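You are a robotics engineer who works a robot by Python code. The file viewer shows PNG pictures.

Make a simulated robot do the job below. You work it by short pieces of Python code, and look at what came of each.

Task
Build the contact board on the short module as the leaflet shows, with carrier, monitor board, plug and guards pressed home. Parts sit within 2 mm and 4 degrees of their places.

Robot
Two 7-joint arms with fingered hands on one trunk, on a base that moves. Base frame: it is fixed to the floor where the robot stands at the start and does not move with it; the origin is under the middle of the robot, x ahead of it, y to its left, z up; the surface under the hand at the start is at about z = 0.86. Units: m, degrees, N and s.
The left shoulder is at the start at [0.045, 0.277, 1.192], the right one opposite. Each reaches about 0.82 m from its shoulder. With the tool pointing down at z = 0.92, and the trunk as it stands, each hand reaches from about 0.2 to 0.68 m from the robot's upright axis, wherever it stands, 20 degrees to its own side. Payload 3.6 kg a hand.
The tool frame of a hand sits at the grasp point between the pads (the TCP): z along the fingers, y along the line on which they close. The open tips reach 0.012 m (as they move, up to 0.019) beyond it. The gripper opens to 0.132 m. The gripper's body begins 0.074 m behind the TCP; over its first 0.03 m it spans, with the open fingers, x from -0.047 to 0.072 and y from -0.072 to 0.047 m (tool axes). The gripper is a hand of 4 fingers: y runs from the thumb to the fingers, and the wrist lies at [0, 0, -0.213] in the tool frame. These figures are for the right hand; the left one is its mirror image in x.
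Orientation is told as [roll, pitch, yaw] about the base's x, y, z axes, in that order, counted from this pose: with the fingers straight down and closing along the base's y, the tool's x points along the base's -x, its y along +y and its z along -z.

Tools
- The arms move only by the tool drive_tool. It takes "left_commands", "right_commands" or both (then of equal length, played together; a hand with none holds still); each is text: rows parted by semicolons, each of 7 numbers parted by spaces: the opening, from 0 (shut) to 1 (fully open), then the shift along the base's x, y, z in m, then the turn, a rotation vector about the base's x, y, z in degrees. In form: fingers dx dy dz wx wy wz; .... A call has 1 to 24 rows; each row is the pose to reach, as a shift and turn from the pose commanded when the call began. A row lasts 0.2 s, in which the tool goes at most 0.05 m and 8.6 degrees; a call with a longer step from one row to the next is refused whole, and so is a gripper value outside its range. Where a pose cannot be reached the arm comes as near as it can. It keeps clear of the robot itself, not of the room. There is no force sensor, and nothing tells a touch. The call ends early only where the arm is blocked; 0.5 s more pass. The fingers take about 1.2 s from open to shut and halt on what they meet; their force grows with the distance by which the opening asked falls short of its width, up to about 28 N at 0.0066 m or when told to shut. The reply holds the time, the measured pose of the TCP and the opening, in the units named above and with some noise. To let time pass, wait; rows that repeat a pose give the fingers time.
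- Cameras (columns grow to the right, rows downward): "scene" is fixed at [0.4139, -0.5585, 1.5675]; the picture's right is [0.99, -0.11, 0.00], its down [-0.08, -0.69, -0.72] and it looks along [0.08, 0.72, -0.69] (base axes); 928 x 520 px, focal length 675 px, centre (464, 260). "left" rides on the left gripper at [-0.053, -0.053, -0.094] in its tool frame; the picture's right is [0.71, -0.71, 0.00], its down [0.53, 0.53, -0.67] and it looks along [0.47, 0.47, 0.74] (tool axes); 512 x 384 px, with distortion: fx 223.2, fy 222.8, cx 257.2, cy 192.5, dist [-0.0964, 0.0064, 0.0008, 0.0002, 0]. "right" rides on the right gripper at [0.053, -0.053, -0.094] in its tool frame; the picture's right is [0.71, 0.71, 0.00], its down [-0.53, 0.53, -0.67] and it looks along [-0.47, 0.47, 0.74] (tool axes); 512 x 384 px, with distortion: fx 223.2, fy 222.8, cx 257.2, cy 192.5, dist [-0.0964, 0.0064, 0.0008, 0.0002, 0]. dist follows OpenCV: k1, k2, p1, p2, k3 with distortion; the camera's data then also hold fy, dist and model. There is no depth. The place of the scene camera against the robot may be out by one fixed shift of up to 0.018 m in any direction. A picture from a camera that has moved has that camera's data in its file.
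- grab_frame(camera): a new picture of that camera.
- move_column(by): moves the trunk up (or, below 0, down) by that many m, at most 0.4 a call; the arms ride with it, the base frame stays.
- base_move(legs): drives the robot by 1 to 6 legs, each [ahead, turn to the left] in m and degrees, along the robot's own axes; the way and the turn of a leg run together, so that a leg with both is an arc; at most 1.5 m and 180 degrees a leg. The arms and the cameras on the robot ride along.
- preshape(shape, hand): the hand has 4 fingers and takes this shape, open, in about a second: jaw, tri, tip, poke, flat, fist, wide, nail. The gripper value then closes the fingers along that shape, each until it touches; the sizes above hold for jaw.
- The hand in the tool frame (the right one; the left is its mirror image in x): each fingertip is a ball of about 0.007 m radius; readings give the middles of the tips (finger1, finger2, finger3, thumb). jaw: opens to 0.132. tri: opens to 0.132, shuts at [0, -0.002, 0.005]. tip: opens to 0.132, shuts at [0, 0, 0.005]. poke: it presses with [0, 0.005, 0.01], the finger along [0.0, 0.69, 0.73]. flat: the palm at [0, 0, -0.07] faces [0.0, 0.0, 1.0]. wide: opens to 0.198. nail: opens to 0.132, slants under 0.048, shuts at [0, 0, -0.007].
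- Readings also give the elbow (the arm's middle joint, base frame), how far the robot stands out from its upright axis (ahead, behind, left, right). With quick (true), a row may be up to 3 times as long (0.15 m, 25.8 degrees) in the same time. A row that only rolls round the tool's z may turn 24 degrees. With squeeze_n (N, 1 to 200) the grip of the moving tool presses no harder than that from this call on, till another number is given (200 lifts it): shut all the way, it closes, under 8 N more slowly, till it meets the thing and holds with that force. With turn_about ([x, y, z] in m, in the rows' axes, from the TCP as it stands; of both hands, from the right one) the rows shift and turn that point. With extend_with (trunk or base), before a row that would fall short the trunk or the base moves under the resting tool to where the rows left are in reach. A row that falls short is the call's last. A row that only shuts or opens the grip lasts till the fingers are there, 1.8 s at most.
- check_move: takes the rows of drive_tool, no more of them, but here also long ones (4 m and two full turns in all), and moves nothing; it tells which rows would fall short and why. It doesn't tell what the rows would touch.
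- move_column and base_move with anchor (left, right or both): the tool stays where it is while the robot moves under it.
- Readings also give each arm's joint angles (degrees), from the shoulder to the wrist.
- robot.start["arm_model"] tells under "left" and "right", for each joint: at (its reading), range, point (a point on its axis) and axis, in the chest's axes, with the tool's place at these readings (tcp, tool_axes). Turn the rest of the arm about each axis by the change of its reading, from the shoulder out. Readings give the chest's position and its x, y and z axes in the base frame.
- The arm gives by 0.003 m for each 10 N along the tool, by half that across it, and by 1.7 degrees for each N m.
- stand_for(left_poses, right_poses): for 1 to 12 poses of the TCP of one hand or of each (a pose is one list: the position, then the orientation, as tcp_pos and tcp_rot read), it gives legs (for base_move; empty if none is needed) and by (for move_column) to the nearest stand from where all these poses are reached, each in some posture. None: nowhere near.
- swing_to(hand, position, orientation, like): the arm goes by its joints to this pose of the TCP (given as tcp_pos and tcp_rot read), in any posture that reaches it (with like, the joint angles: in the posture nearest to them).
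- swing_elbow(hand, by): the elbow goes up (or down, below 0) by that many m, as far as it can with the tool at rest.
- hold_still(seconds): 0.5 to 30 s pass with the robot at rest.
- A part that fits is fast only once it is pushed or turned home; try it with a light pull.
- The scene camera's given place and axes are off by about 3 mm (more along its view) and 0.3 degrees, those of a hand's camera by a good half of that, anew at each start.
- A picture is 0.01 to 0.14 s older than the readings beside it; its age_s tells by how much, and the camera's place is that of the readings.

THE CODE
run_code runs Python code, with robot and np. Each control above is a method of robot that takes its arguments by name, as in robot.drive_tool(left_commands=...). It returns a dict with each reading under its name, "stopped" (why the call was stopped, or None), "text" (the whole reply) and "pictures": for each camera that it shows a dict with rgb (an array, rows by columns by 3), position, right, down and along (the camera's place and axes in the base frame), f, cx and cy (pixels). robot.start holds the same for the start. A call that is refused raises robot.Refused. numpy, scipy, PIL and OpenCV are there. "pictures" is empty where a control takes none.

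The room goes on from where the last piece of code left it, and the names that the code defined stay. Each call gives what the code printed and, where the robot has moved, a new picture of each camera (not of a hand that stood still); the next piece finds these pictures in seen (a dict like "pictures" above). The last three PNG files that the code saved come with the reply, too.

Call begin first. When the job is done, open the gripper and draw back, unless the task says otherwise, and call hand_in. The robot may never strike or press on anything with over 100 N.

Request:
begin()

```text
The code runs in /workdir/runs/start0.
time: 0.0
left_tcp_pos: [0.4283, 0.1494, 1.1118]
left_tcp_rot: [0.0, 0.1, 0.0]
left_grip_width: 0.1318
left_shape: jaw
left_fingertips: [[-0.0728, 0.0, 0.0053], [0.0002, 0.0732, 0.0056], [0.0724, -0.0004, 0.0045], [0.0002, -0.0732, 0.0047]]
left_joint angles: [88.6, 47.9, -54.9, 101.8, -79.3, 107.0, -15.3]
left_elbow: [0.3271, 0.4056, 1.2357]
right_tcp_pos: [0.3801, -0.1786, 1.1969]
right_tcp_rot: [0.0, 0.1, 0.0]
right_grip_width: 0.1317
right_shape: jaw
right_fingertips: [[0.0719, 0.0003, 0.0052], [-0.0011, 0.0717, 0.0055], [-0.0721, -0.0001, 0.0043], [0.0004, -0.0735, 0.005]]
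right_joint angles: [109.8, 61.7, -68.8, 106.1, -59.5, 101.5, 162.6]
right_elbow: [0.2745, -0.4392, 1.3435]
trunk travel left (down, up): [-0.45, 0.226]
robot x, y, heading: [0.0025, -0.0001, -0.2]
stands out: [0.508, 0.256, 0.474, 0.499]
chest position: [0.005, 0.0002, 1.1725]
chest axes: [[0.9998, -0.0001, -0.0218], [0.0001, 1.0, 0.0], [0.0218, 0.0, 0.9998]]
at 0 s; pictures: scene, right, left
```

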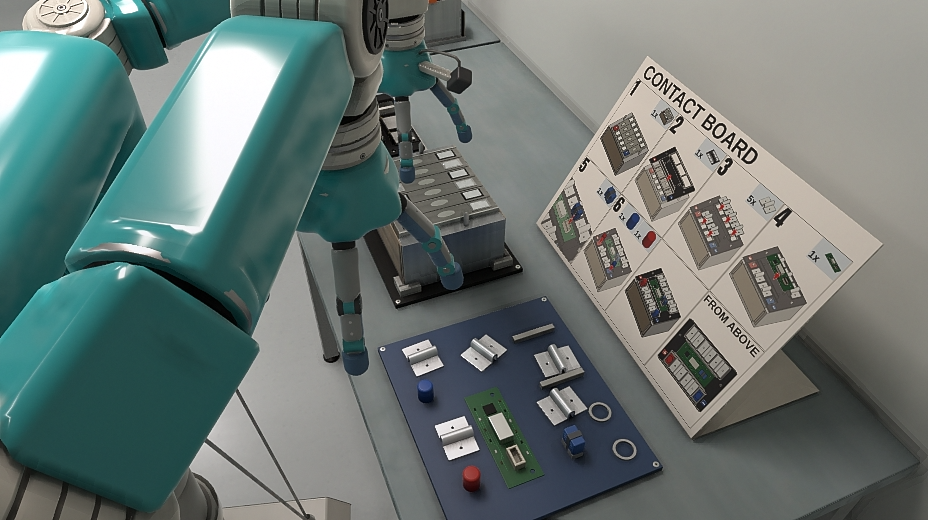

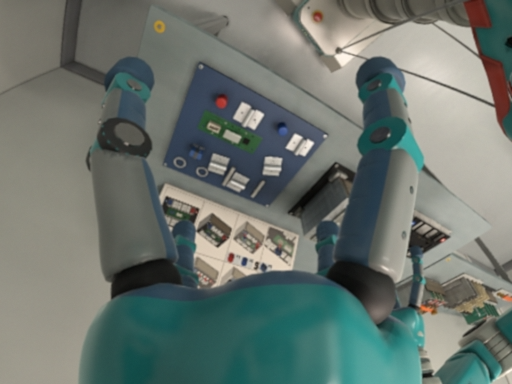

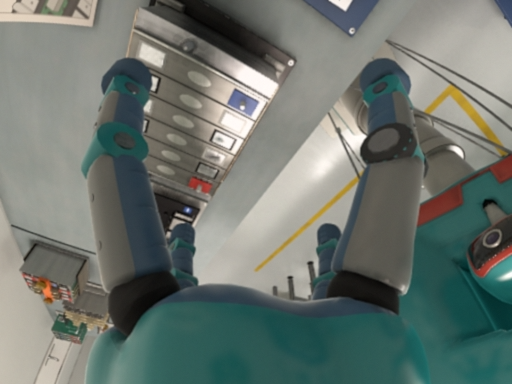

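```python
from PIL import Image
import cv2, os
print(robot.start.keys())
print(robot.start['arm_model'])
p = robot.start['pictures']
for k in p:
    print(k, {a:b for a,b in p[k].items() if a!='rgb'})
im = Image.fromarray(p['scene']['rgb'])
im.crop((520,40,900,450)).resize((1520,1640), Image.LANCZOS).save('leaf.png')
im.crop((360,280,680,520)).resize((1280,960), Image.LANCZOS).save('mat.png')
print(os.getcwd())
```

```text
dict_keys(['stopped', 'text', 'time', 'left_tcp_pos', 'left_tcp_rot', 'left_grip_width', 'left_shape', 'left_fingertips', 'left_joint angles', 'left_elbow', 'right_tcp_pos', 'right_tcp_rot', 'right_grip_width', 'right_shape', 'right_fingertips', 'right_joint angles', 'right_elbow', 'trunk travel left (down, up)', 'robot x, y, heading', 'stands out', 'chest position', 'chest axes', 'pictures', 'arm_model'])
{'left': {'at': [88.61, 47.93, -54.92, 101.83, -79.34, 107.02, -15.32], 'range': [[-66.0, 170.0], [-23.0, 147.0], [-147.0, 147.0], [2.0, 144.0], [-164.0, 164.0], [-115.0, 115.0], [-172.0, 172.0]], 'point': [[0.0189, 0.2146, 0.0015], [0.039, 0.2768, 0.0202], [0.1194, 0.3231, 0.0326], [0.3196, 0.4066, 0.0711], [0.3694, 0.3307, 0.1043], [0.4177, 0.1501, 0.1626], [0.4189, 0.1501, 0.1076]], 'axis': [[0.0003, -0.9553, -0.2955], [0.0234, -0.2954, 0.9551], [-0.8591, -0.4945, -0.1319], [0.2747, -0.2281, -0.9341], [-0.2465, 0.9223, -0.2977], [0.9642, 0.2644, 0.0209], [-0.0216, -0.0004, 0.9998]], 'slides': [False, False, False, False, False, False, False], 'tcp': [0.4223, 0.1502, -0.0503], 'tool_axes': [[-0.9998, -0.0003, -0.0216], [-0.0003, 1.0, 0.0004], [0.0216, 0.0004, -0.9998]]}, 'right': {'at': [109.76, 61.72, -68.82, 106.08, -59.46, 101.48, 162.64], 'range': [[-66.0, 170.0], [-23.0, 147.0], [-147.0, 147.0], [2.0, 144.0], [-164.0, 164.0], [-115.0, 115.0],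 [-172.0, 172.0]], 'point': [[0.0189, -0.2146, 0.0015], [0.0378, -0.2747, 0.0272], [0.1005, -0.3307, 0.0682], [0.2614, -0.4381, 0.1738], [0.3107, -0.3622, 0.2078], [0.367, -0.179, 0.248], [0.3683, -0.179, 0.193]], 'axis': [[-0.0003, -0.9553, 0.2955], [0.3389, -0.2781, -0.8988], [0.6705, -0.5987, 0.4381], [-0.5544, -0.012, 0.8321], [0.288, 0.9354, 0.2053], [-0.9542, 0.2983, -0.0209], [0.0219, -0.0001, -0.9998]], 'slides': [False, False, False, False, False, False, False], 'tcp': [0.3717, -0.179, 0.0351], 'tool_axes': [[-0.9998, 0.0, -0.0219], [0.0, 1.0, -0.0001], [0.0219, -0.0001, -0.9998]]}}
scene {'position': array([ 0.4139, -0.5585,  1.5675]), 'right': array([ 0.9937, -0.1119,  0.    ]), 'down': array([-0.0772, -0.6858, -0.7237]), 'along': array([ 0.081 ,  0.7191, -0.6902]), 'f': 675.4, 'cx': 464.0, 'cy': 260.0, 'age_s': 0.034}
right {'position': array([ 0.3266, -0.2338,  1.2928]), 'right': array([-0.7077,  0.7065,  0.0015]), 'down': array([0.5261, 0.5256, 0.6685]), 'along': array([ 0.4715,  0.4738, -0.7438]), 'f': 223.2, 'cx': 257.2, 'cy': 192.5, 'fy': 222.8, 'dist': array([-0.0964,  0.0064,  0.0008,  0.0002,  0.    ]), 'model': 'radial', 'age_s': 0.027}
left {'position': array([0.4817, 0.0976, 1.205 ]), 'right': array([-7.071e-01, -7.071e-01, -1.000e-04]), 'down': array([-0.5261,  0.526 ,  0.6682]), 'along': array([-0.4724,  0.4726, -0.7439]), 'f': 223.2, 'cx': 257.2, 'cy': 192.5, 'fy': 222.8, 'dist': array([-0.0964,  0.0064,  0.0008,  0.0002,  0.    ]), 'model': 'radial', 'age_s': 0.016}
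/workdir/runs/start0
at 0 s; pictures: leaf.png, mat.png
```

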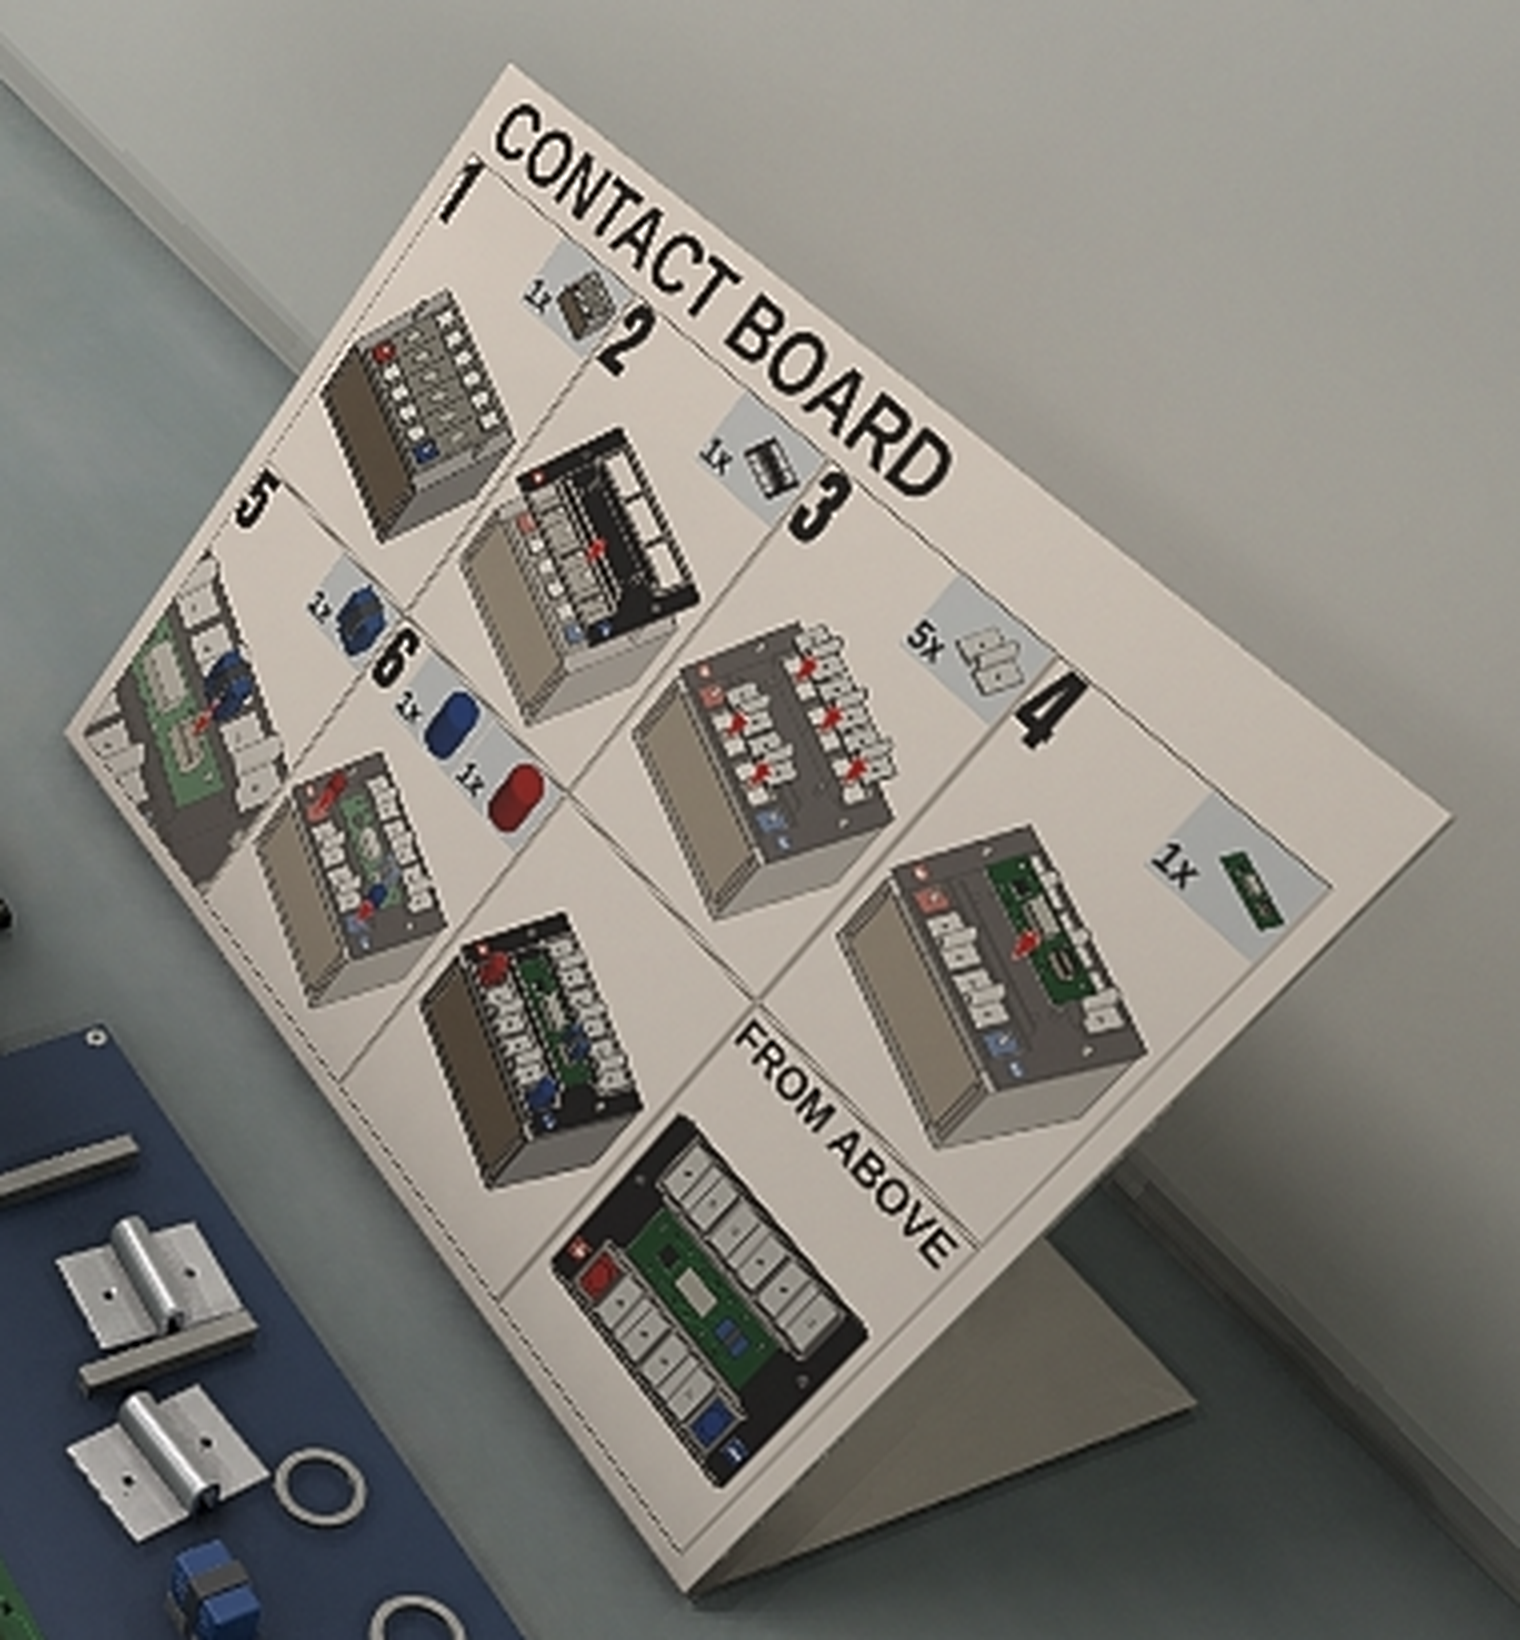

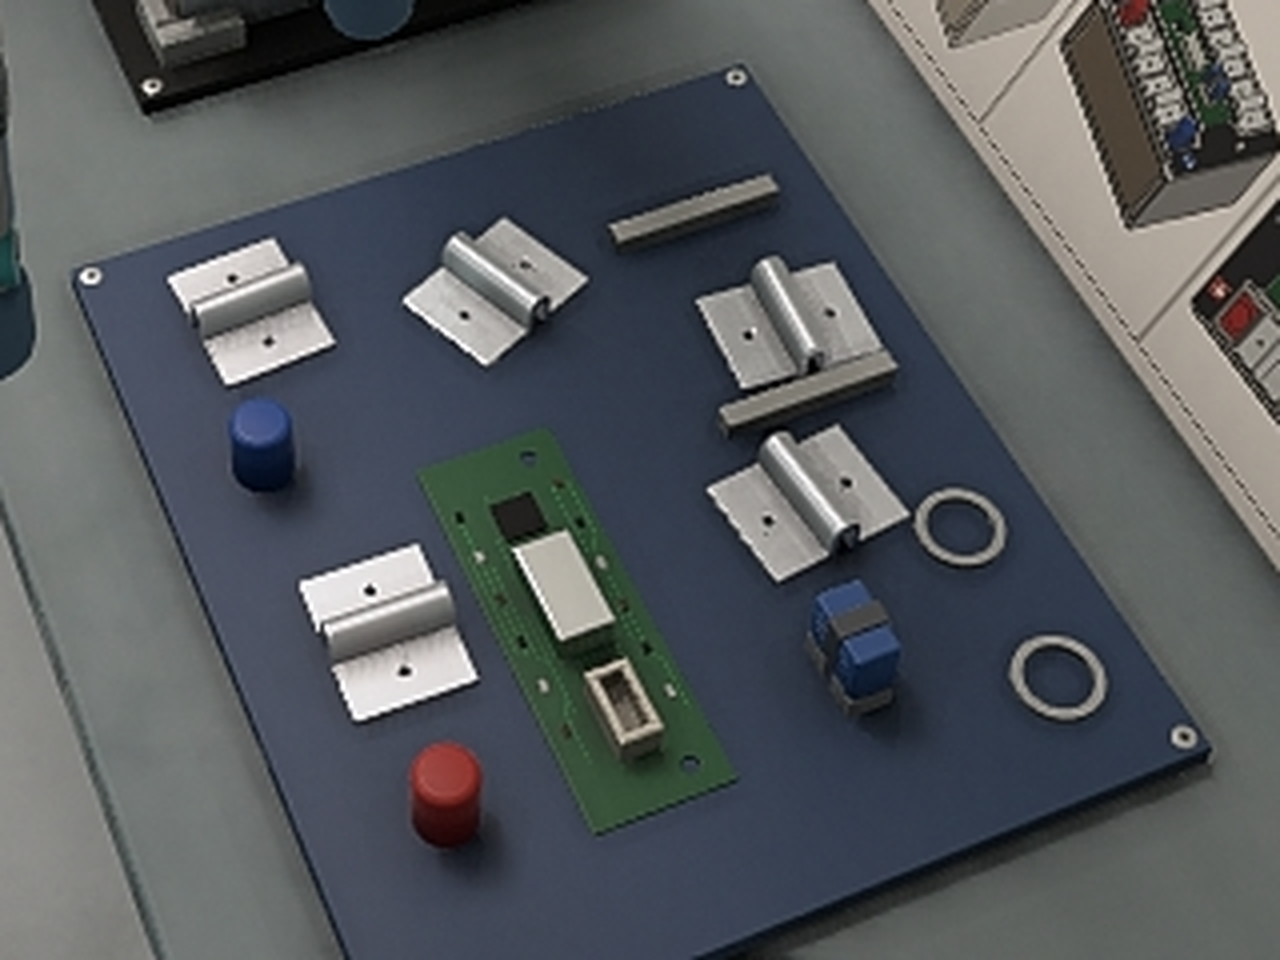

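```python
import numpy as np, cv2, time
from PIL import Image, ImageDraw
from scipy.spatial.transform import Rotation as Rot
np.set_printoptions(precision=4, suppress=True, linewidth=150)
R0 = np.diag([-1.,1.,-1.])
def rpy2R(rpy): return Rot.from_euler('xyz', rpy, degrees=True).as_matrix() @ R0
def R2rpy(R): return Rot.from_matrix(R @ R0.T).as_euler('xyz', degrees=True)
def camK(c):
    return np.array([[c['f'],0,c['cx']],[0,c.get('fy',c['f']),c['cy']],[0,0,1.]]), np.array(c.get('dist',np.zeros(5)),float)
def camR(c):
    M=np.array([c['right'],c['down'],c['along']],float)
    U,S,Vt=np.linalg.svd(M); return U@Vt
def proj(c,P):
    P=np.atleast_2d(np.array(P,float)); K,d=camK(c); R=camR(c)
    Q=(P-c['position'])@R.T
    x=Q[:,0]/Q[:,2]; y=Q[:,1]/Q[:,2]; r2=x*x+y*y
    k=1+d[0]*r2+d[1]*r2**2+d[4]*r2**3
    xd=x*k+2*d[2]*x*y+d[3]*(r2+2*x*x); yd=y*k+d[2]*(r2+2*y*y)+2*d[3]*x*y
    return np.stack([K[0,0]*xd+K[0,2],K[1,1]*yd+K[1,2]],1)
def ray(c,uv):
    uv=np.atleast_2d(np.array(uv,float)); K,d=camK(c)
    n=cv2.undistortPointsIter(uv.reshape(-1,1,2),K,d,None,None,(cv2.TERM_CRITERIA_COUNT|cv2.TERM_CRITERIA_EPS,100,1e-10)).reshape(-1,2)
    D=np.c_[n,np.ones(len(n))]@camR(c)
    return D/np.linalg.norm(D,axis=1,keepdims=True)
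def onz(c,uv,z):
    D=ray(c,uv); t=(z-c['position'][2])/D[:,2]
    return c['position']+D*t[:,None]
def triang(obs):
    A=np.zeros((3,3)); b=np.zeros(3)
    for c,uv in obs:
        d=ray(c,uv)[0]; M=np.eye(3)-np.outer(d,d); A+=M; b+=M@c['position']
    P=np.linalg.solve(A,b)
    return P,[np.round(proj(c,P)[0]-uv,1) for c,uv in obs]
def crop(c,box,s,name,grid=0):
    im=Image.fromarray(c['rgb']).crop(box); im=im.resize((int(im.width*s),int(im.height*s)),Image.BICUBIC)
    if grid:
        d=ImageDraw.Draw(im)
        for u in range((box[0]//grid+1)*grid,box[2],grid):
            X=(u+.5-box[0])*s; d.line([(X,0),(X,8)],fill=(255,255,0)); d.text((X+2,8),str(u),fill=(255,255,0))
        for v in range((box[1]//grid+1)*grid,box[3],grid):
            Y=(v+.5-box[1])*s; d.line([(0,Y),(8,Y)],fill=(255,255,0)); d.text((10,Y-4),str(v),fill=(255,255,0))
    im.save(name); return im
def ortho(c,z,xr,yr,res=0.0003,name=None,grid=0.01,lab=0.02):
    # top view: picture up = +x, picture left = +y
    xs=np.arange(xr[1],xr[0],-res); ys=np.arange(yr[1],yr[0],-res)
    X,Y=np.meshgrid(xs,ys,indexing='ij')
    P=np.stack([X.ravel(),Y.ravel(),np.full(X.size,z)],1)
    uv=proj(c,P).astype(np.float32)
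    Q=(P-c['position'])@camR(c).T
    bad=(Q[:,2]<=0)|((Q[:,0]**2+Q[:,1]**2)>(Q[:,2]**2*4.5))
    uv[bad]=-10
    out=cv2.remap(c['rgb'],uv[:,0].reshape(X.shape),uv[:,1].reshape(X.shape),cv2.INTER_CUBIC)
    if name:
        im=Image.fromarray(out); d=ImageDraw.Draw(im)
        if grid:
            for x in np.arange(np.ceil(xr[0]/grid)*grid,xr[1],grid):
                r=(xr[1]-x)/res; d.line([(0,r),(8,r)],fill=(255,255,0))
                if abs(x/lab-round(x/lab))<1e-3: d.text((10,r-5),'%.3f'%x,fill=(255,255,0))
            for y in np.arange(np.ceil(yr[0]/grid)*grid,yr[1],grid):
                q=(yr[1]-y)/res; d.line([(q,0),(q,8)],fill=(255,255,0))
                if abs(y/lab-round(y/lab))<1e-3: d.text((q-12,10),'%.3f'%y,fill=(255,255,0))
        im.save(name)
    return out
S0=robot.start['pictures']
print(onz(S0['scene'],[(382,349),(544,299),(656,464),(398,301),(518,269)],0.865))
for a,b in [((382,349),(325,136)),((544,299),(269,205)),((656,464),(166,163))]:
    print(triang([(S0['scene'],a),(S0['right'],b)]))
print(triang([(S0['scene'],(382,349)),(S0['left'],(352,30))]))
print(triang([(S0['scene'],(398,301)),(S0['left'],(291,62))]))
ortho(S0['left'],0.95,(0.3,0.7),(-0.05,0.55),0.0005,'o1.png',lab=0.05)
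ortho(S0['scene'],0.865,(0.3,0.8),(-0.4,0.55),0.0007,'o2.png',lab=0.05)
```

```text
[[ 0.3693  0.0159  0.865 ]
 [ 0.6003  0.081   0.865 ]
 [ 0.6769 -0.1873  0.865 ]
 [ 0.394   0.1003  0.865 ]
 [ 0.5739  0.1452  0.865 ]]
(array([0.3747, 0.0117, 0.8786]), [array([ 3.3, -4.4]), array([ 0.4, -3.5])])
(array([0.6018, 0.0852, 0.8679]), [array([ 0.6, -3.7]), array([-0.6, -1.9])])
(array([ 0.682 , -0.1808,  0.8606]), [array([ 1.7, -3.6]), array([-0.2, -2. ])])
(array([0.3723, 0.0239, 0.8533]), [array([2.8, 0.7]), array([1.2, 2.8])])
(array([0.3972, 0.111 , 0.8519]), [array([2.5, 0.6]), array([1.3, 2.4])])
at 0 s; pictures: o1.png, o2.png
```

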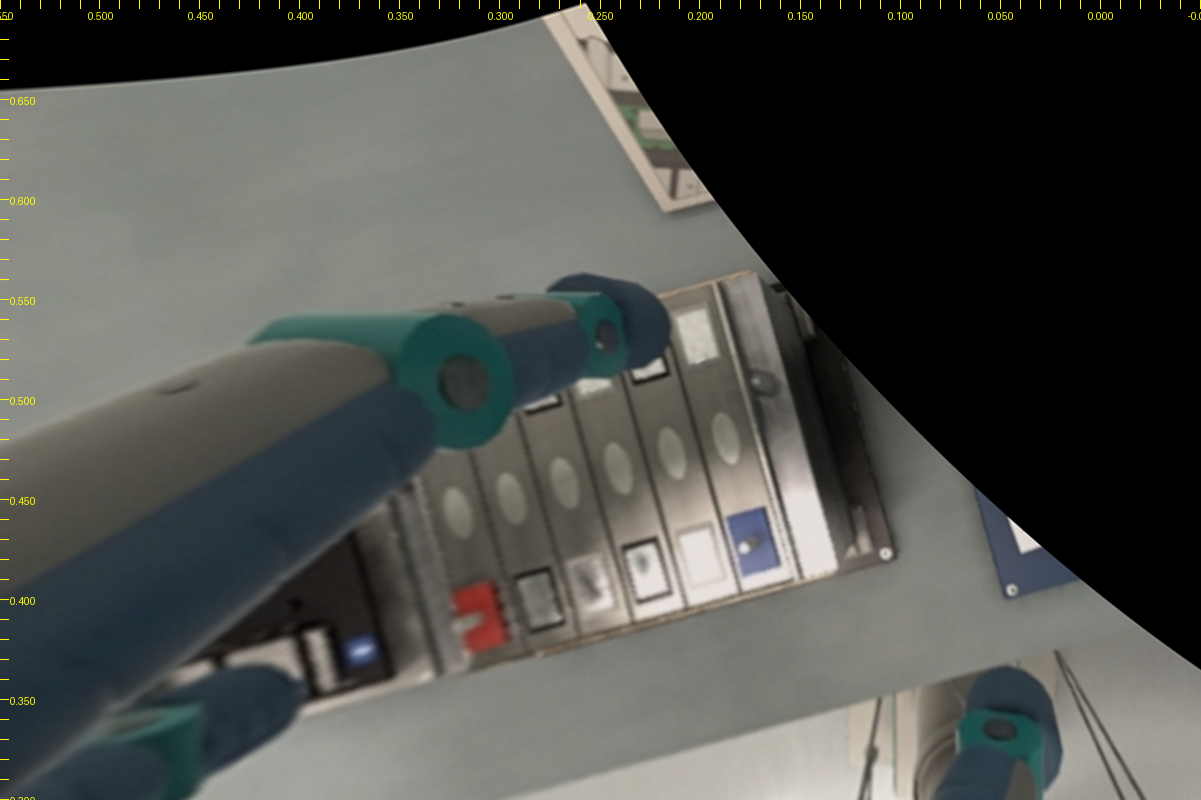

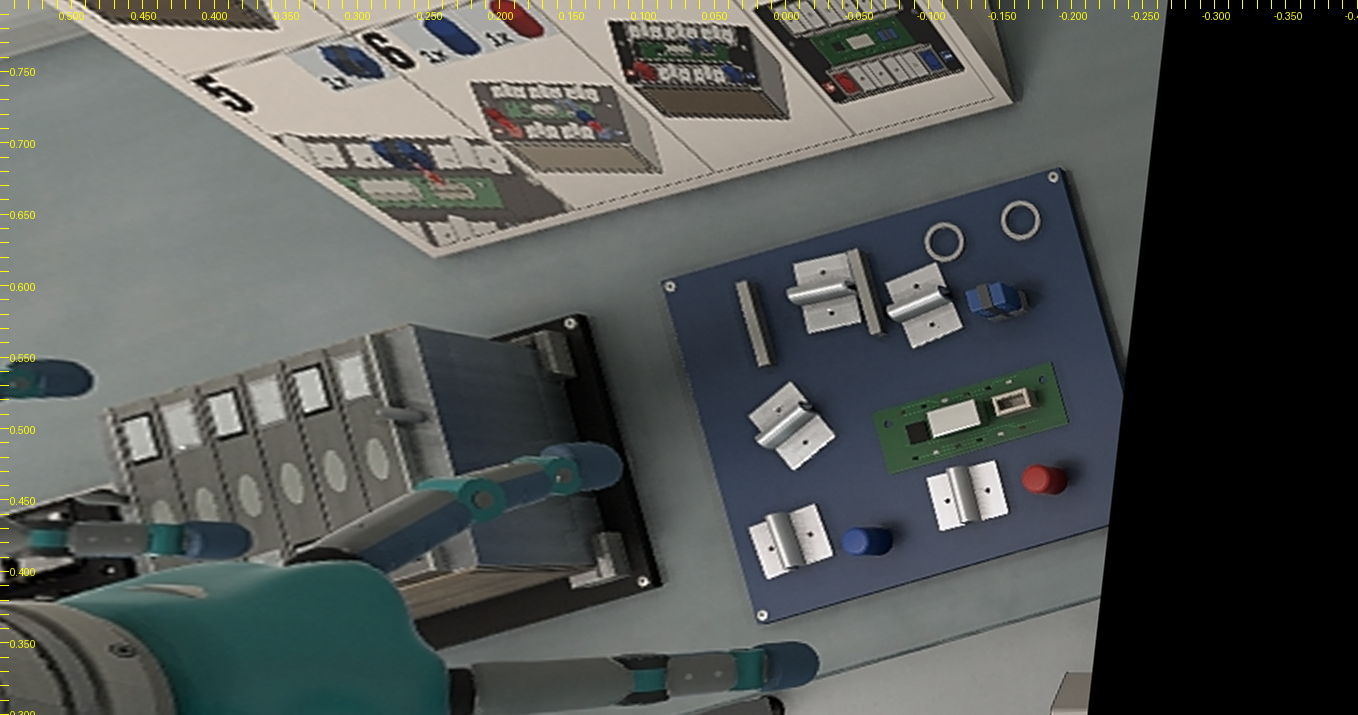

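```python
st=robot.start
GRIP={'left':1.0,'right':1.0}
def upd(r):
    global st
    st=r
    if r.get('stopped'): print('STOPPED:',r['stopped'])
    return r
def pose(h): return np.array(st[h+'_tcp_pos'],float), rpy2R(st[h+'_tcp_rot'])
def rows_to(dp,w,g,step=0.04,rstep=8,n=None):
    if n is None: n=max(1,int(np.ceil(np.linalg.norm(dp)/step-1e-9)),int(np.ceil(np.linalg.norm(w)/rstep-1e-9)))
    return [[g,*(np.array(dp)*(i+1)/n),*(np.array(w)*(i+1)/n)] for i in range(n)]
def txt(rows): return '; '.join(' '.join('%.5f'%v for v in r) for r in rows)
def rel(h,dp=(0,0,0),w=(0,0,0),g=None,step=0.04,rstep=8,hold=0,**kw):
    if g is not None: GRIP[h]=g
    dp=np.array(dp,float); w=np.array(w,float)
    n=max(1,int(np.ceil(np.linalg.norm(dp)/step-1e-9)),int(np.ceil(np.linalg.norm(w)/rstep-1e-9)))
    k=int(np.ceil((n+hold)/24))
    for j in range(k):
        rows=rows_to(dp/k,w/k,GRIP[h],step,rstep)
        if j==k-1: rows=(rows+[rows[-1]]*hold)[:24]
        r=upd(robot.drive_tool(**{h+'_commands':txt(rows)},**kw))
        if r.get('stopped'): break
    return r
def go(h,pos=None,rpy=None,g=None,R=None,**kw):
    p,Rc=pose(h)
    dp=np.zeros(3) if pos is None else np.array(pos,float)-p
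    if rpy is not None: R=rpy2R(rpy)
    w=np.zeros(3) if R is None else Rot.from_matrix(R@Rc.T).as_rotvec(degrees=True)
    return rel(h,dp,w,g,**kw)
def show(h):
    print(h,'t=%.1f'%st['time'],st[h+'_tcp_pos'],st[h+'_tcp_rot'],'w',st[h+'_grip_width'],'J',st[h+'_joint angles'])
def chk(h,pos,rpy):
    p,Rc=pose(h); dp=np.array(pos)-p; w=Rot.from_matrix(rpy2R(rpy)@Rc.T).as_rotvec(degrees=True)
    r=robot.check_move(**{h+'_commands':txt([[GRIP[h],*dp,*w]])}); print(r['text'])
def grab(cam):
    r=robot.grab_frame(camera=cam); return r['pictures'][cam]
chk('right',(0.2,-0.42,1.05),(0,0,-30))
chk('left',(0.45,0.40,1.11),(0,0,0))
r=go('right',(0.2,-0.42,1.08),(0,0,-30)); show('right')
r=go('left',(0.45,0.40,1.11),(0,0,0)); show('left')
print(r['text'])
```

```text
right hand would fall short: row 1 (row 1: joint 2, 4 at its end (1 is at the shoulder); short by 0.037 m and 3.0 degrees; another posture of the arm reaches the last pose; with extend_with the robot looks for a place from which the rows are in reach)
right fingertips at the last pose, as now bent (base frame): [[0.135, -0.384, 1.047], [0.234, -0.358, 1.047], [0.26, -0.456, 1.048], [0.161, -0.484, 1.047]]
every row is in reach
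left fingertips at the last pose, as now bent (base frame): [[0.521, 0.401, 1.106], [0.448, 0.474, 1.106], [0.375, 0.401, 1.106], [0.448, 0.328, 1.106]]
right t=3.7 [0.198, -0.4207, 1.0807] [0.0, -0.2, -29.9] w 0.1317 J [43.8, 146.4, -42.5, 144.1, -50.4, 65.7, 137.5]
left t=6.2 [0.4482, 0.4002, 1.1126] [0.0, 0.1, 0.0] w 0.1318 J [81.2, 81.6, -59.0, 96.3, -76.9, 103.0, -54.7]
time: 6.2
left_tcp_pos: [0.4482, 0.4002, 1.1126]
left_tcp_rot: [0.0, 0.1, 0.0]
left_grip_width: 0.1318
left_shape: jaw
left_fingertips: [[-0.0728, 0.0, 0.0053], [0.0002, 0.0732, 0.0056], [0.0724, -0.0004, 0.0045], [0.0002, -0.0732, 0.0047]]
left_joint angles: [81.2, 81.6, -59.0, 96.3, -76.9, 103.0, -54.7]
left_elbow: [0.2027, 0.54, 1.2536]
right_tcp_pos: [0.1979, -0.4207, 1.0807]
right_tcp_rot: [0.1, 0.0, -30.0]
right_grip_width: 0.1317
right_shape: jaw
right_fingertips: [[0.0719, 0.0003, 0.0052], [-0.0011, 0.0717, 0.0055], [-0.0721, -0.0001, 0.0043], [0.0004, -0.0735, 0.005]]
right_joint angles: [43.9, 146.8, -42.2, 143.7, -49.6, 66.3, 136.9]
right_elbow: [-0.07, -0.4771, 1.3944]
left joints allow a turn about the tool's z of: [120.0, -230.0]
trunk travel left (down, up): [-0.45, 0.226]
robot x, y, heading: [0.0025, -0.0001, -0.2]
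stands out: [0.529, 0.254, 0.606, 0.553]
chest position: [0.0051, -0.0002, 1.1704]
chest axes: [[0.9998, -0.0001, -0.022], [0.0001, 1.0, 0.0], [0.022, 0.0, 0.9998]]
at 6 s; pictures: scene, right, left
```

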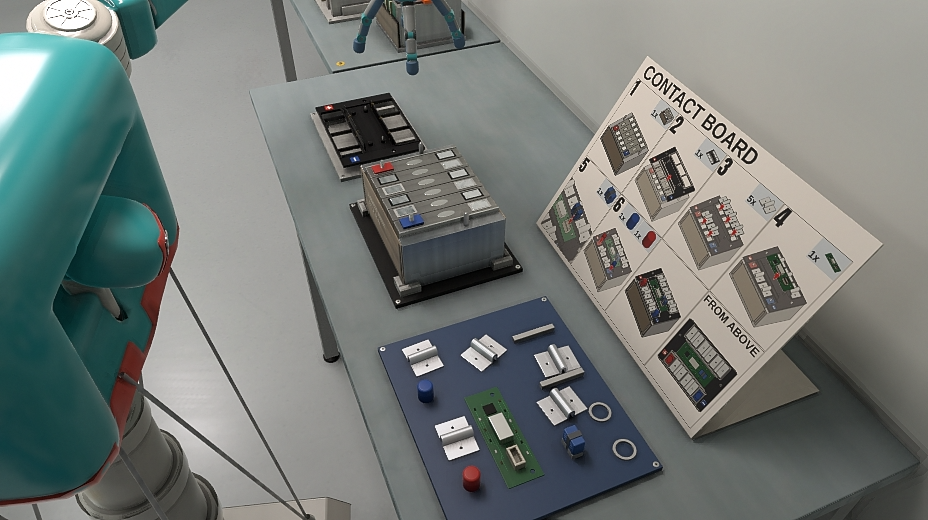

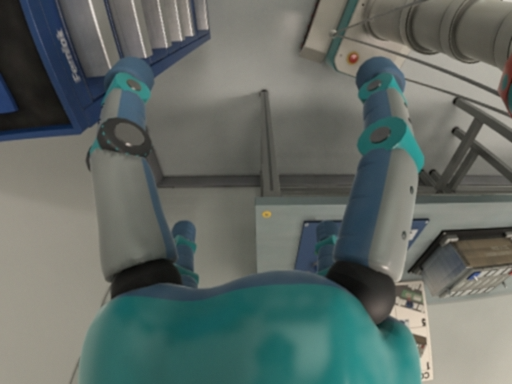

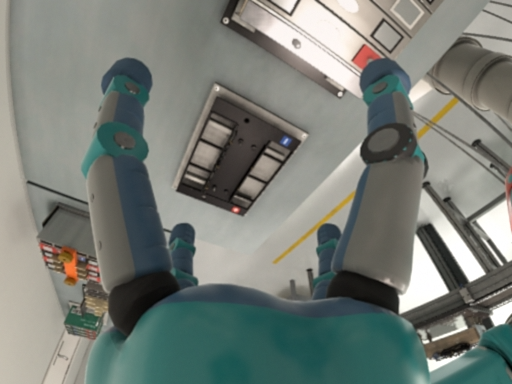

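```python
def avg(cam,n=6):
    cs=[grab(cam) for i in range(n)]
    c=dict(cs[-1]); c['rgb']=np.clip(np.mean([x['rgb'].astype(float) for x in cs],0)+.5,0,255).astype(np.uint8)
    for k in ('position','right','down','along'): c[k]=np.mean([x[k] for x in cs],0)
    return c
t0=time.time()
SC0=avg('scene',6); L1=avg('left',4)
print(time.time()-t0)
src=np.float32([(647,56),(883,244),(692,438),(536,223)])
H=cv2.getPerspectiveTransform(src,np.float32([(20,20),(1780,20),(1780,1180),(20,1180)]))
Image.fromarray(cv2.warpPerspective(SC0['rgb'],H,(1800,1200),flags=cv2.INTER_CUBIC)).save('leaf.png')
crop(SC0,(300,80,540,320),6,'mod.png',20)
crop(L1,(160,60,330,230),7,'car.png',20)
```

```text
25.45706796646118
at 6 s; pictures: leaf.png, mod.png, car.png
```

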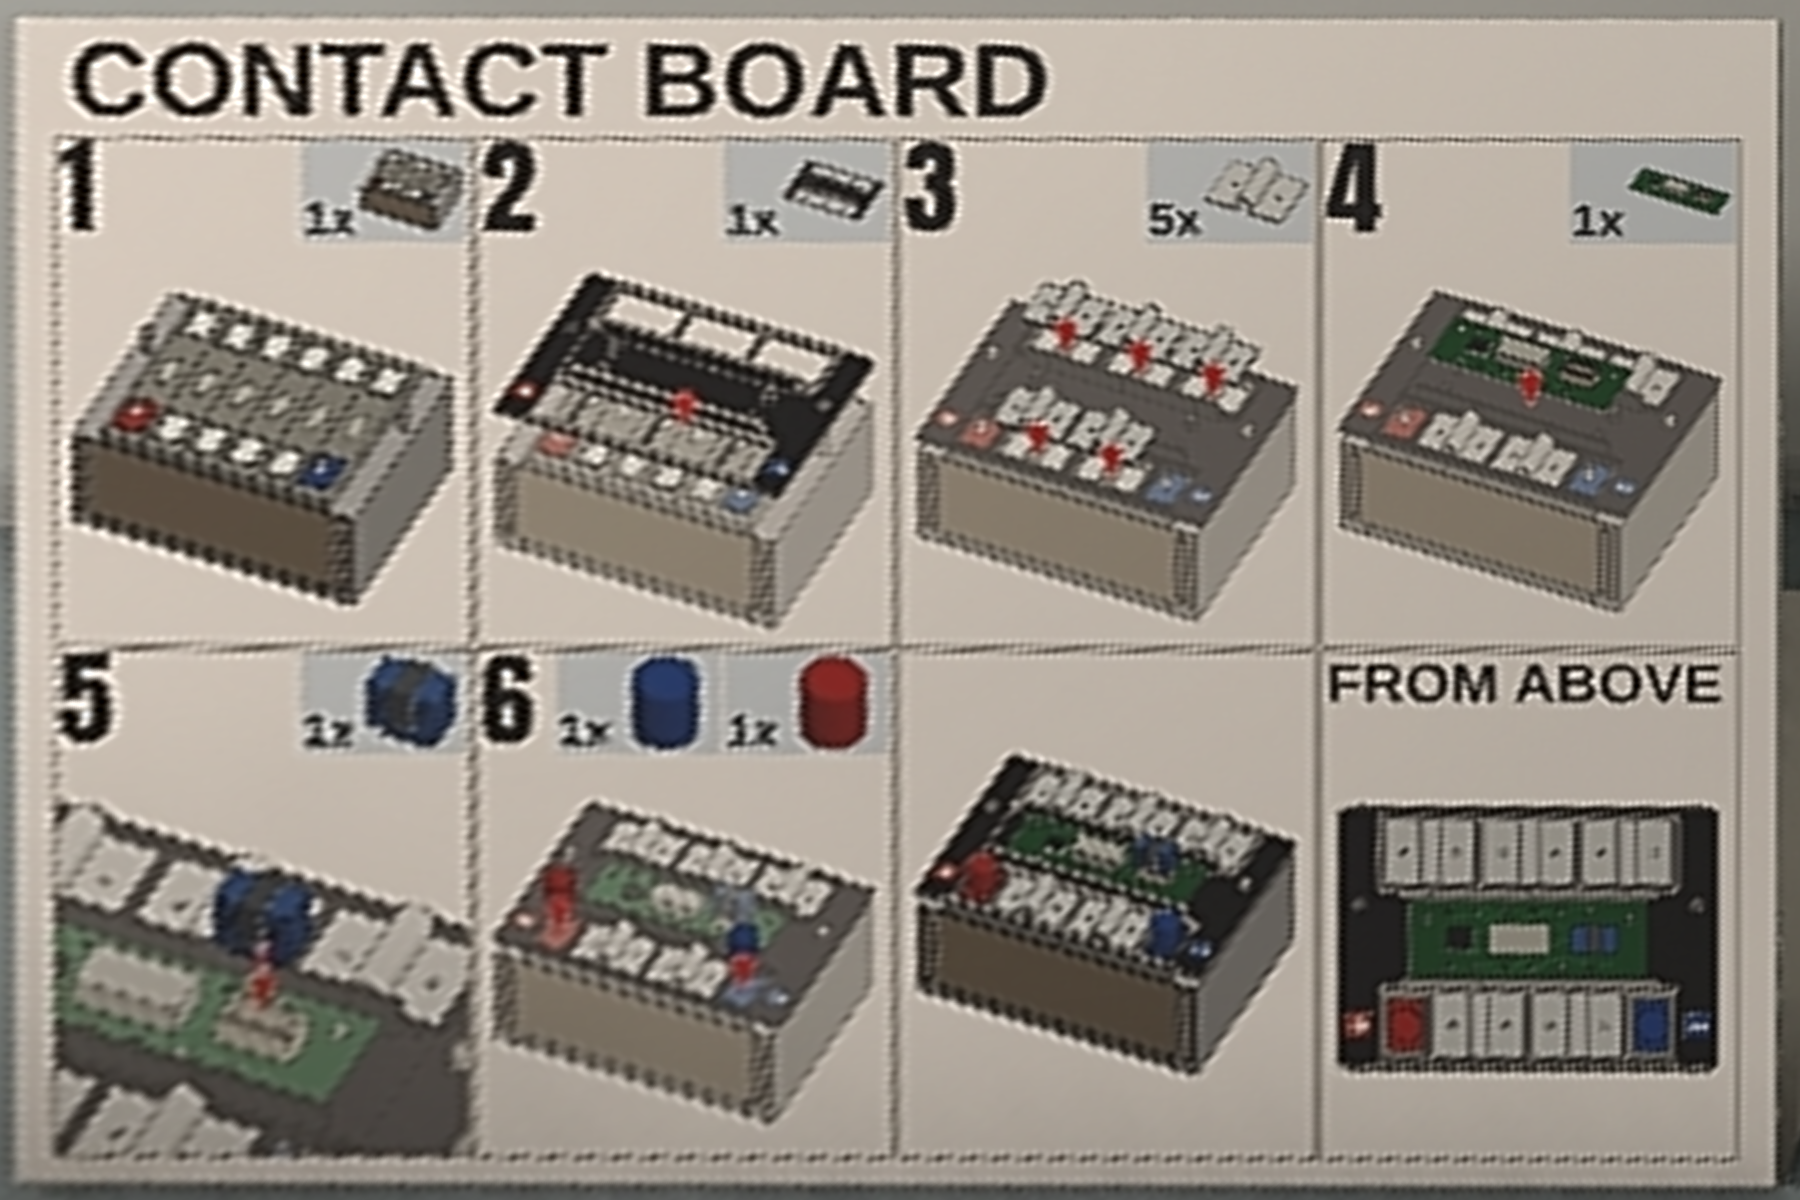

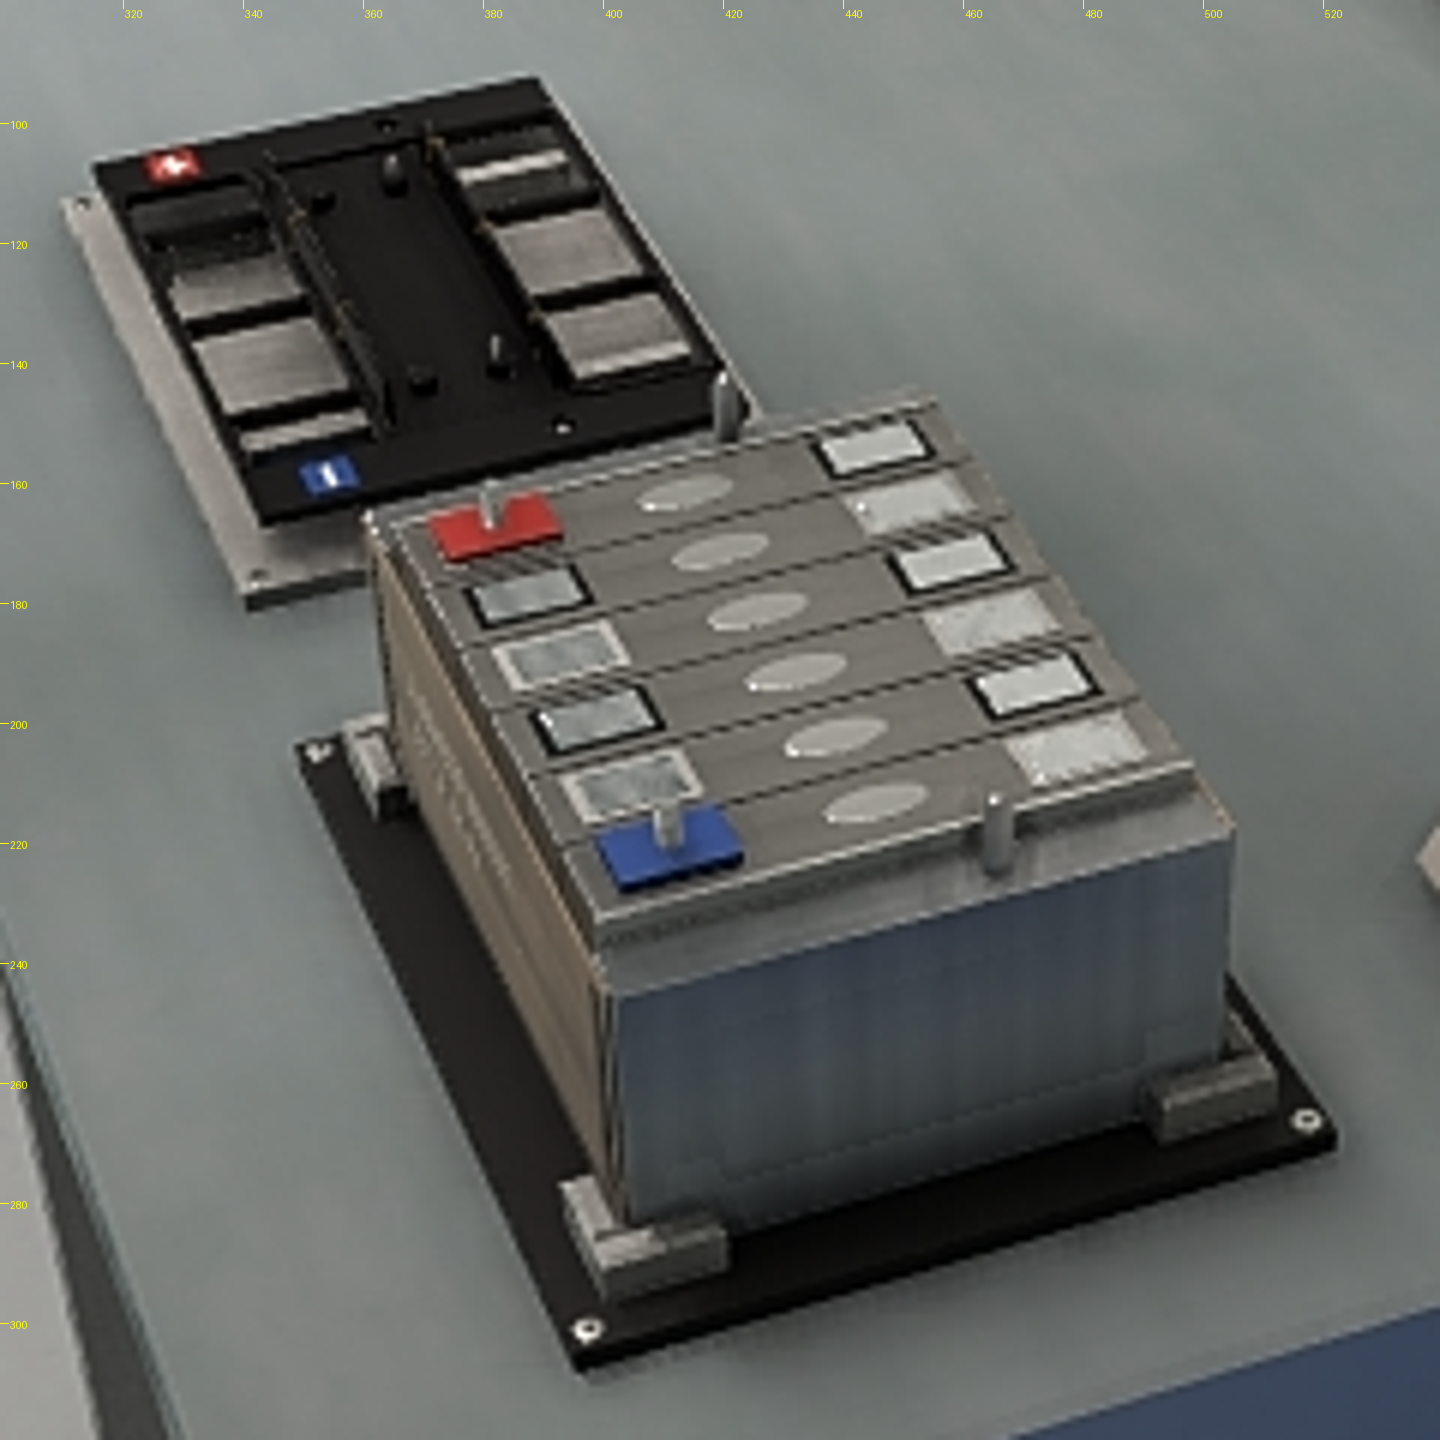

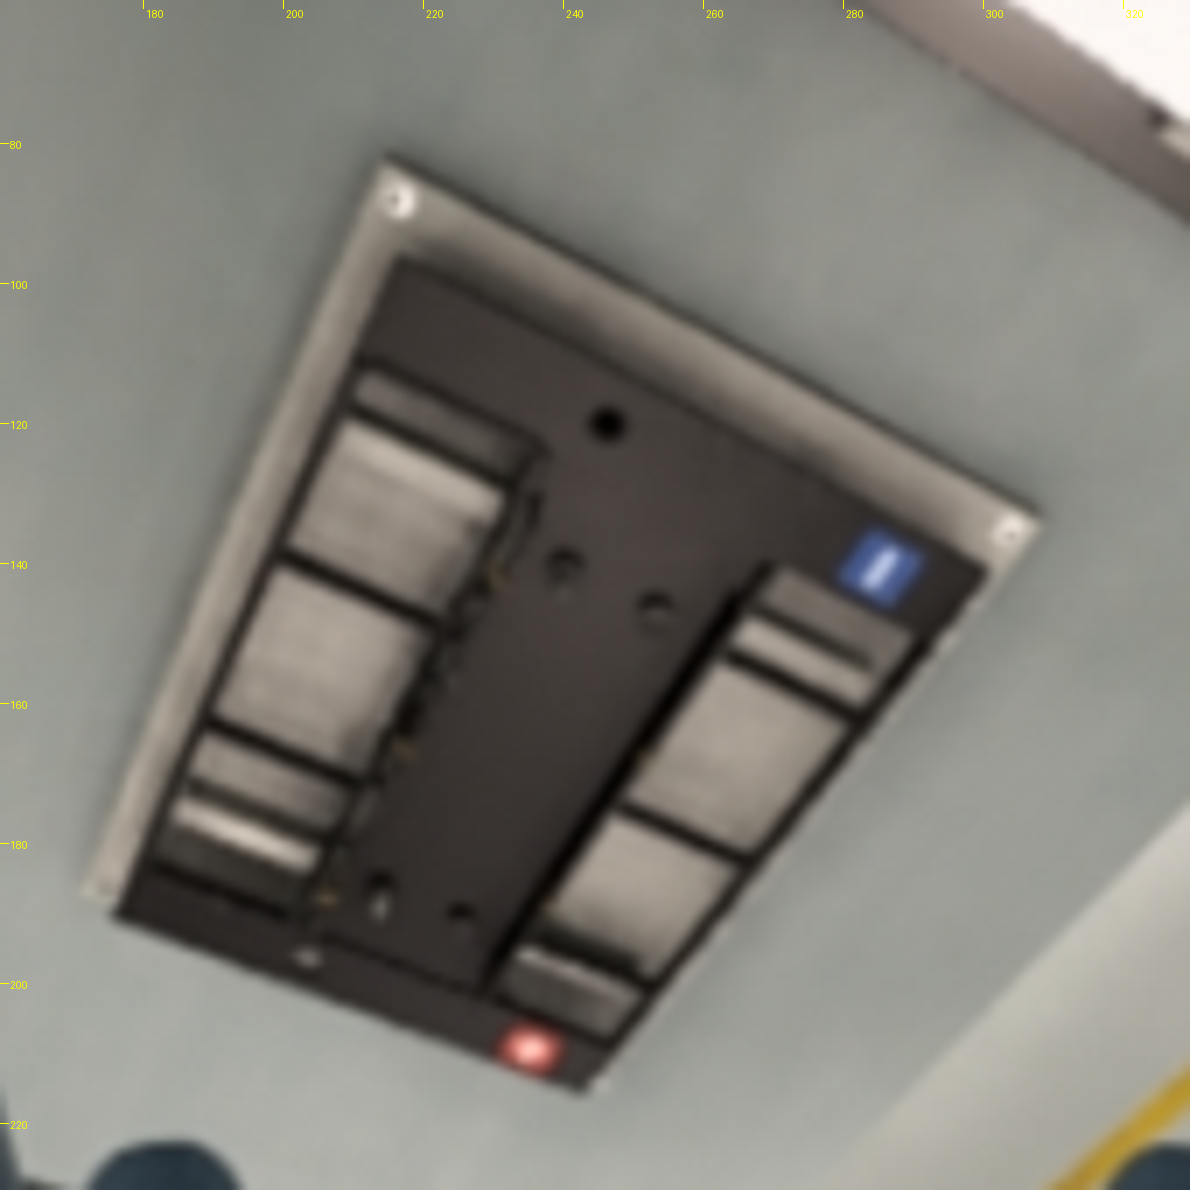

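```python
print(onz(SC0,[(330,358),(350,498),(305,517)],0.0), onz(SC0,[(350,498),(305,517)],0.25))
print(onz(SC0,[(250,90),(400,519),(497,43)],0.86))
print(triang([(SC0,(354.3,158.5)),(L1,(285.3,140.5))]))
print(triang([(SC0,(328.3,106.8)),(L1,(235.3,209.3))]))
print(triang([(SC0,(393.3,150.5)),(L1,(246.3,120))]))
r=upd(robot.preshape(shape='tip',hand='left')); print(r['left_fingertips'], r['left_grip_width'])
r=go('left',(0.41,0.46,1.01),(0,0,16)); show('left')
print(r['left_fingertips'])
```

```text
[[0.1628 0.7067 0.    ]
 [0.2249 0.2646 0.    ]
 [0.1179 0.2281 0.    ]] [[0.2551 0.1334 0.25  ]
 [0.1651 0.1026 0.25  ]]
[[ 0.1153  0.7328  0.86  ]
 [ 0.3826 -0.2173  0.86  ]
 [ 0.6525  0.8854  0.86  ]]
(array([0.3349, 0.4456, 0.8701]), [array([2. , 1.1]), array([0.9, 2.2])])
(array([0.2811, 0.6364, 0.8642]), [array([1.2, 1.2]), array([0.3, 1.4])])
(array([0.4052, 0.4657, 0.8686]), [array([2.4, 0.8]), array([1.4, 2.5])])
[[-0.0929, 0.0004, -0.0075], [0.0002, 0.0732, 0.0056], [0.0925, 0.0005, -0.0073], [0.0002, -0.0732, 0.0047]] 0.1318
left t=8.4 [0.41, 0.4608, 1.0101] [0.0, 0.0, 16.0] w 0.1319 J [65.1, 93.2, -62.0, 105.6, -80.2, 85.8, -45.7]
[[-0.0964, 0.0006, -0.0096], [0.0002, 0.0732, 0.0056], [0.0961, 0.0002, -0.0091], [0.0002, -0.0732, 0.0047]]
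at 8 s; pictures: scene, left
```

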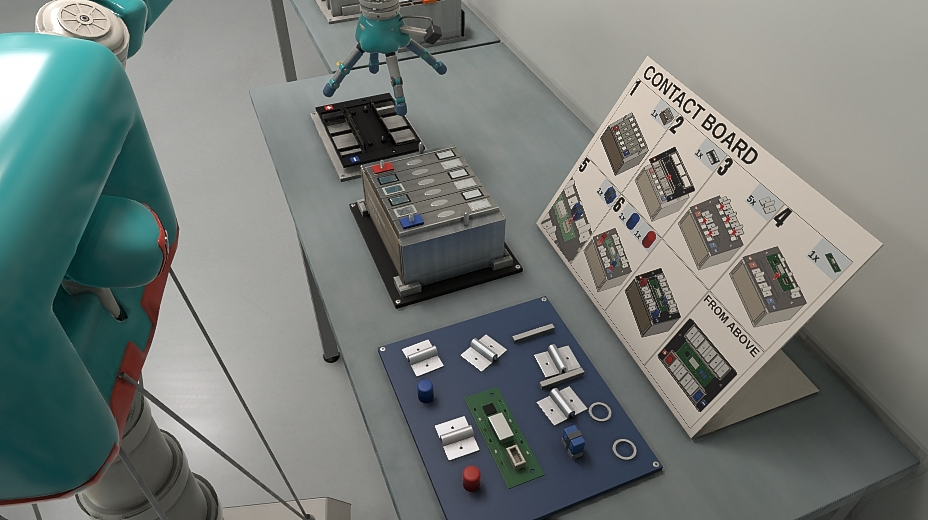

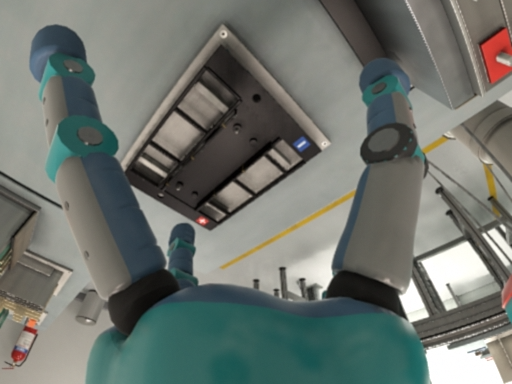

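```python
V={}
def snap(h,name,r=None):
    r=robot.grab_frame(camera=h)
    c=dict(r['pictures'][h]); c['hand']=h
    c['tp']=np.array(st[h+'_tcp_pos']); c['tR']=rpy2R(st[h+'_tcp_rot'])
    V[name]=c; return c
r=robot.grab_frame(camera='left'); print(r.keys()); print(r['text'])
for i in range(3):
    c=grab('left'); print(c['position'],c['along'],c['right'])
snap('left','c0')
r=go('left',(0.36,0.55,0.97),(0,0,16)); show('left'); snap('left','c1')
r=go('left',(0.36,0.55,0.96),(0,0,106)); show('left'); snap('left','c2')
r=go('left',(0.36,0.55,0.96),(0,0,16))
r=go('left',(0.36,0.55,0.96),(0,0,-74)); show('left'); snap('left','c3')
crop(V['c1'],(80,0,430,300),4,'a.png',20);crop(V['c2'],(80,0,430,300),4,'b.png',20);crop(V['c3'],(80,0,430,300),4,'c.png',20)
```

```text
dict_keys(['stopped', 'text', 'taken', 'pictures'])
taken
[0.475  0.4255 1.1037] [-0.5828  0.3234 -0.7454] [-0.4847 -0.8747 -0.0006]
[0.475  0.4255 1.1037] [-0.5828  0.3234 -0.7454] [-0.4847 -0.8747 -0.0006]
[0.475  0.4255 1.1037] [-0.5828  0.3234 -0.7454] [-0.4847 -0.8747 -0.0006]
left t=9.5 [0.3597, 0.5487, 0.9689] [-0.1, -0.1, 16.0] w 0.1319 J [53.7, 105.0, -65.1, 103.9, -77.2, 73.6, -61.6]
left t=12.3 [0.3607, 0.5513, 0.9597] [0.0, 0.2, 105.8] w 0.1319 J [53.4, 103.9, -66.7, 102.9, -77.8, 72.3, 27.9]
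left t=18.1 [0.3597, 0.5487, 0.9592] [0.0, 0.0, -73.8] w 0.1319 J [53.8, 104.1, -66.9, 103.3, -77.9, 72.1, -151.4]
at 18 s; pictures: scene, left, a.png, b.png, c.png
```

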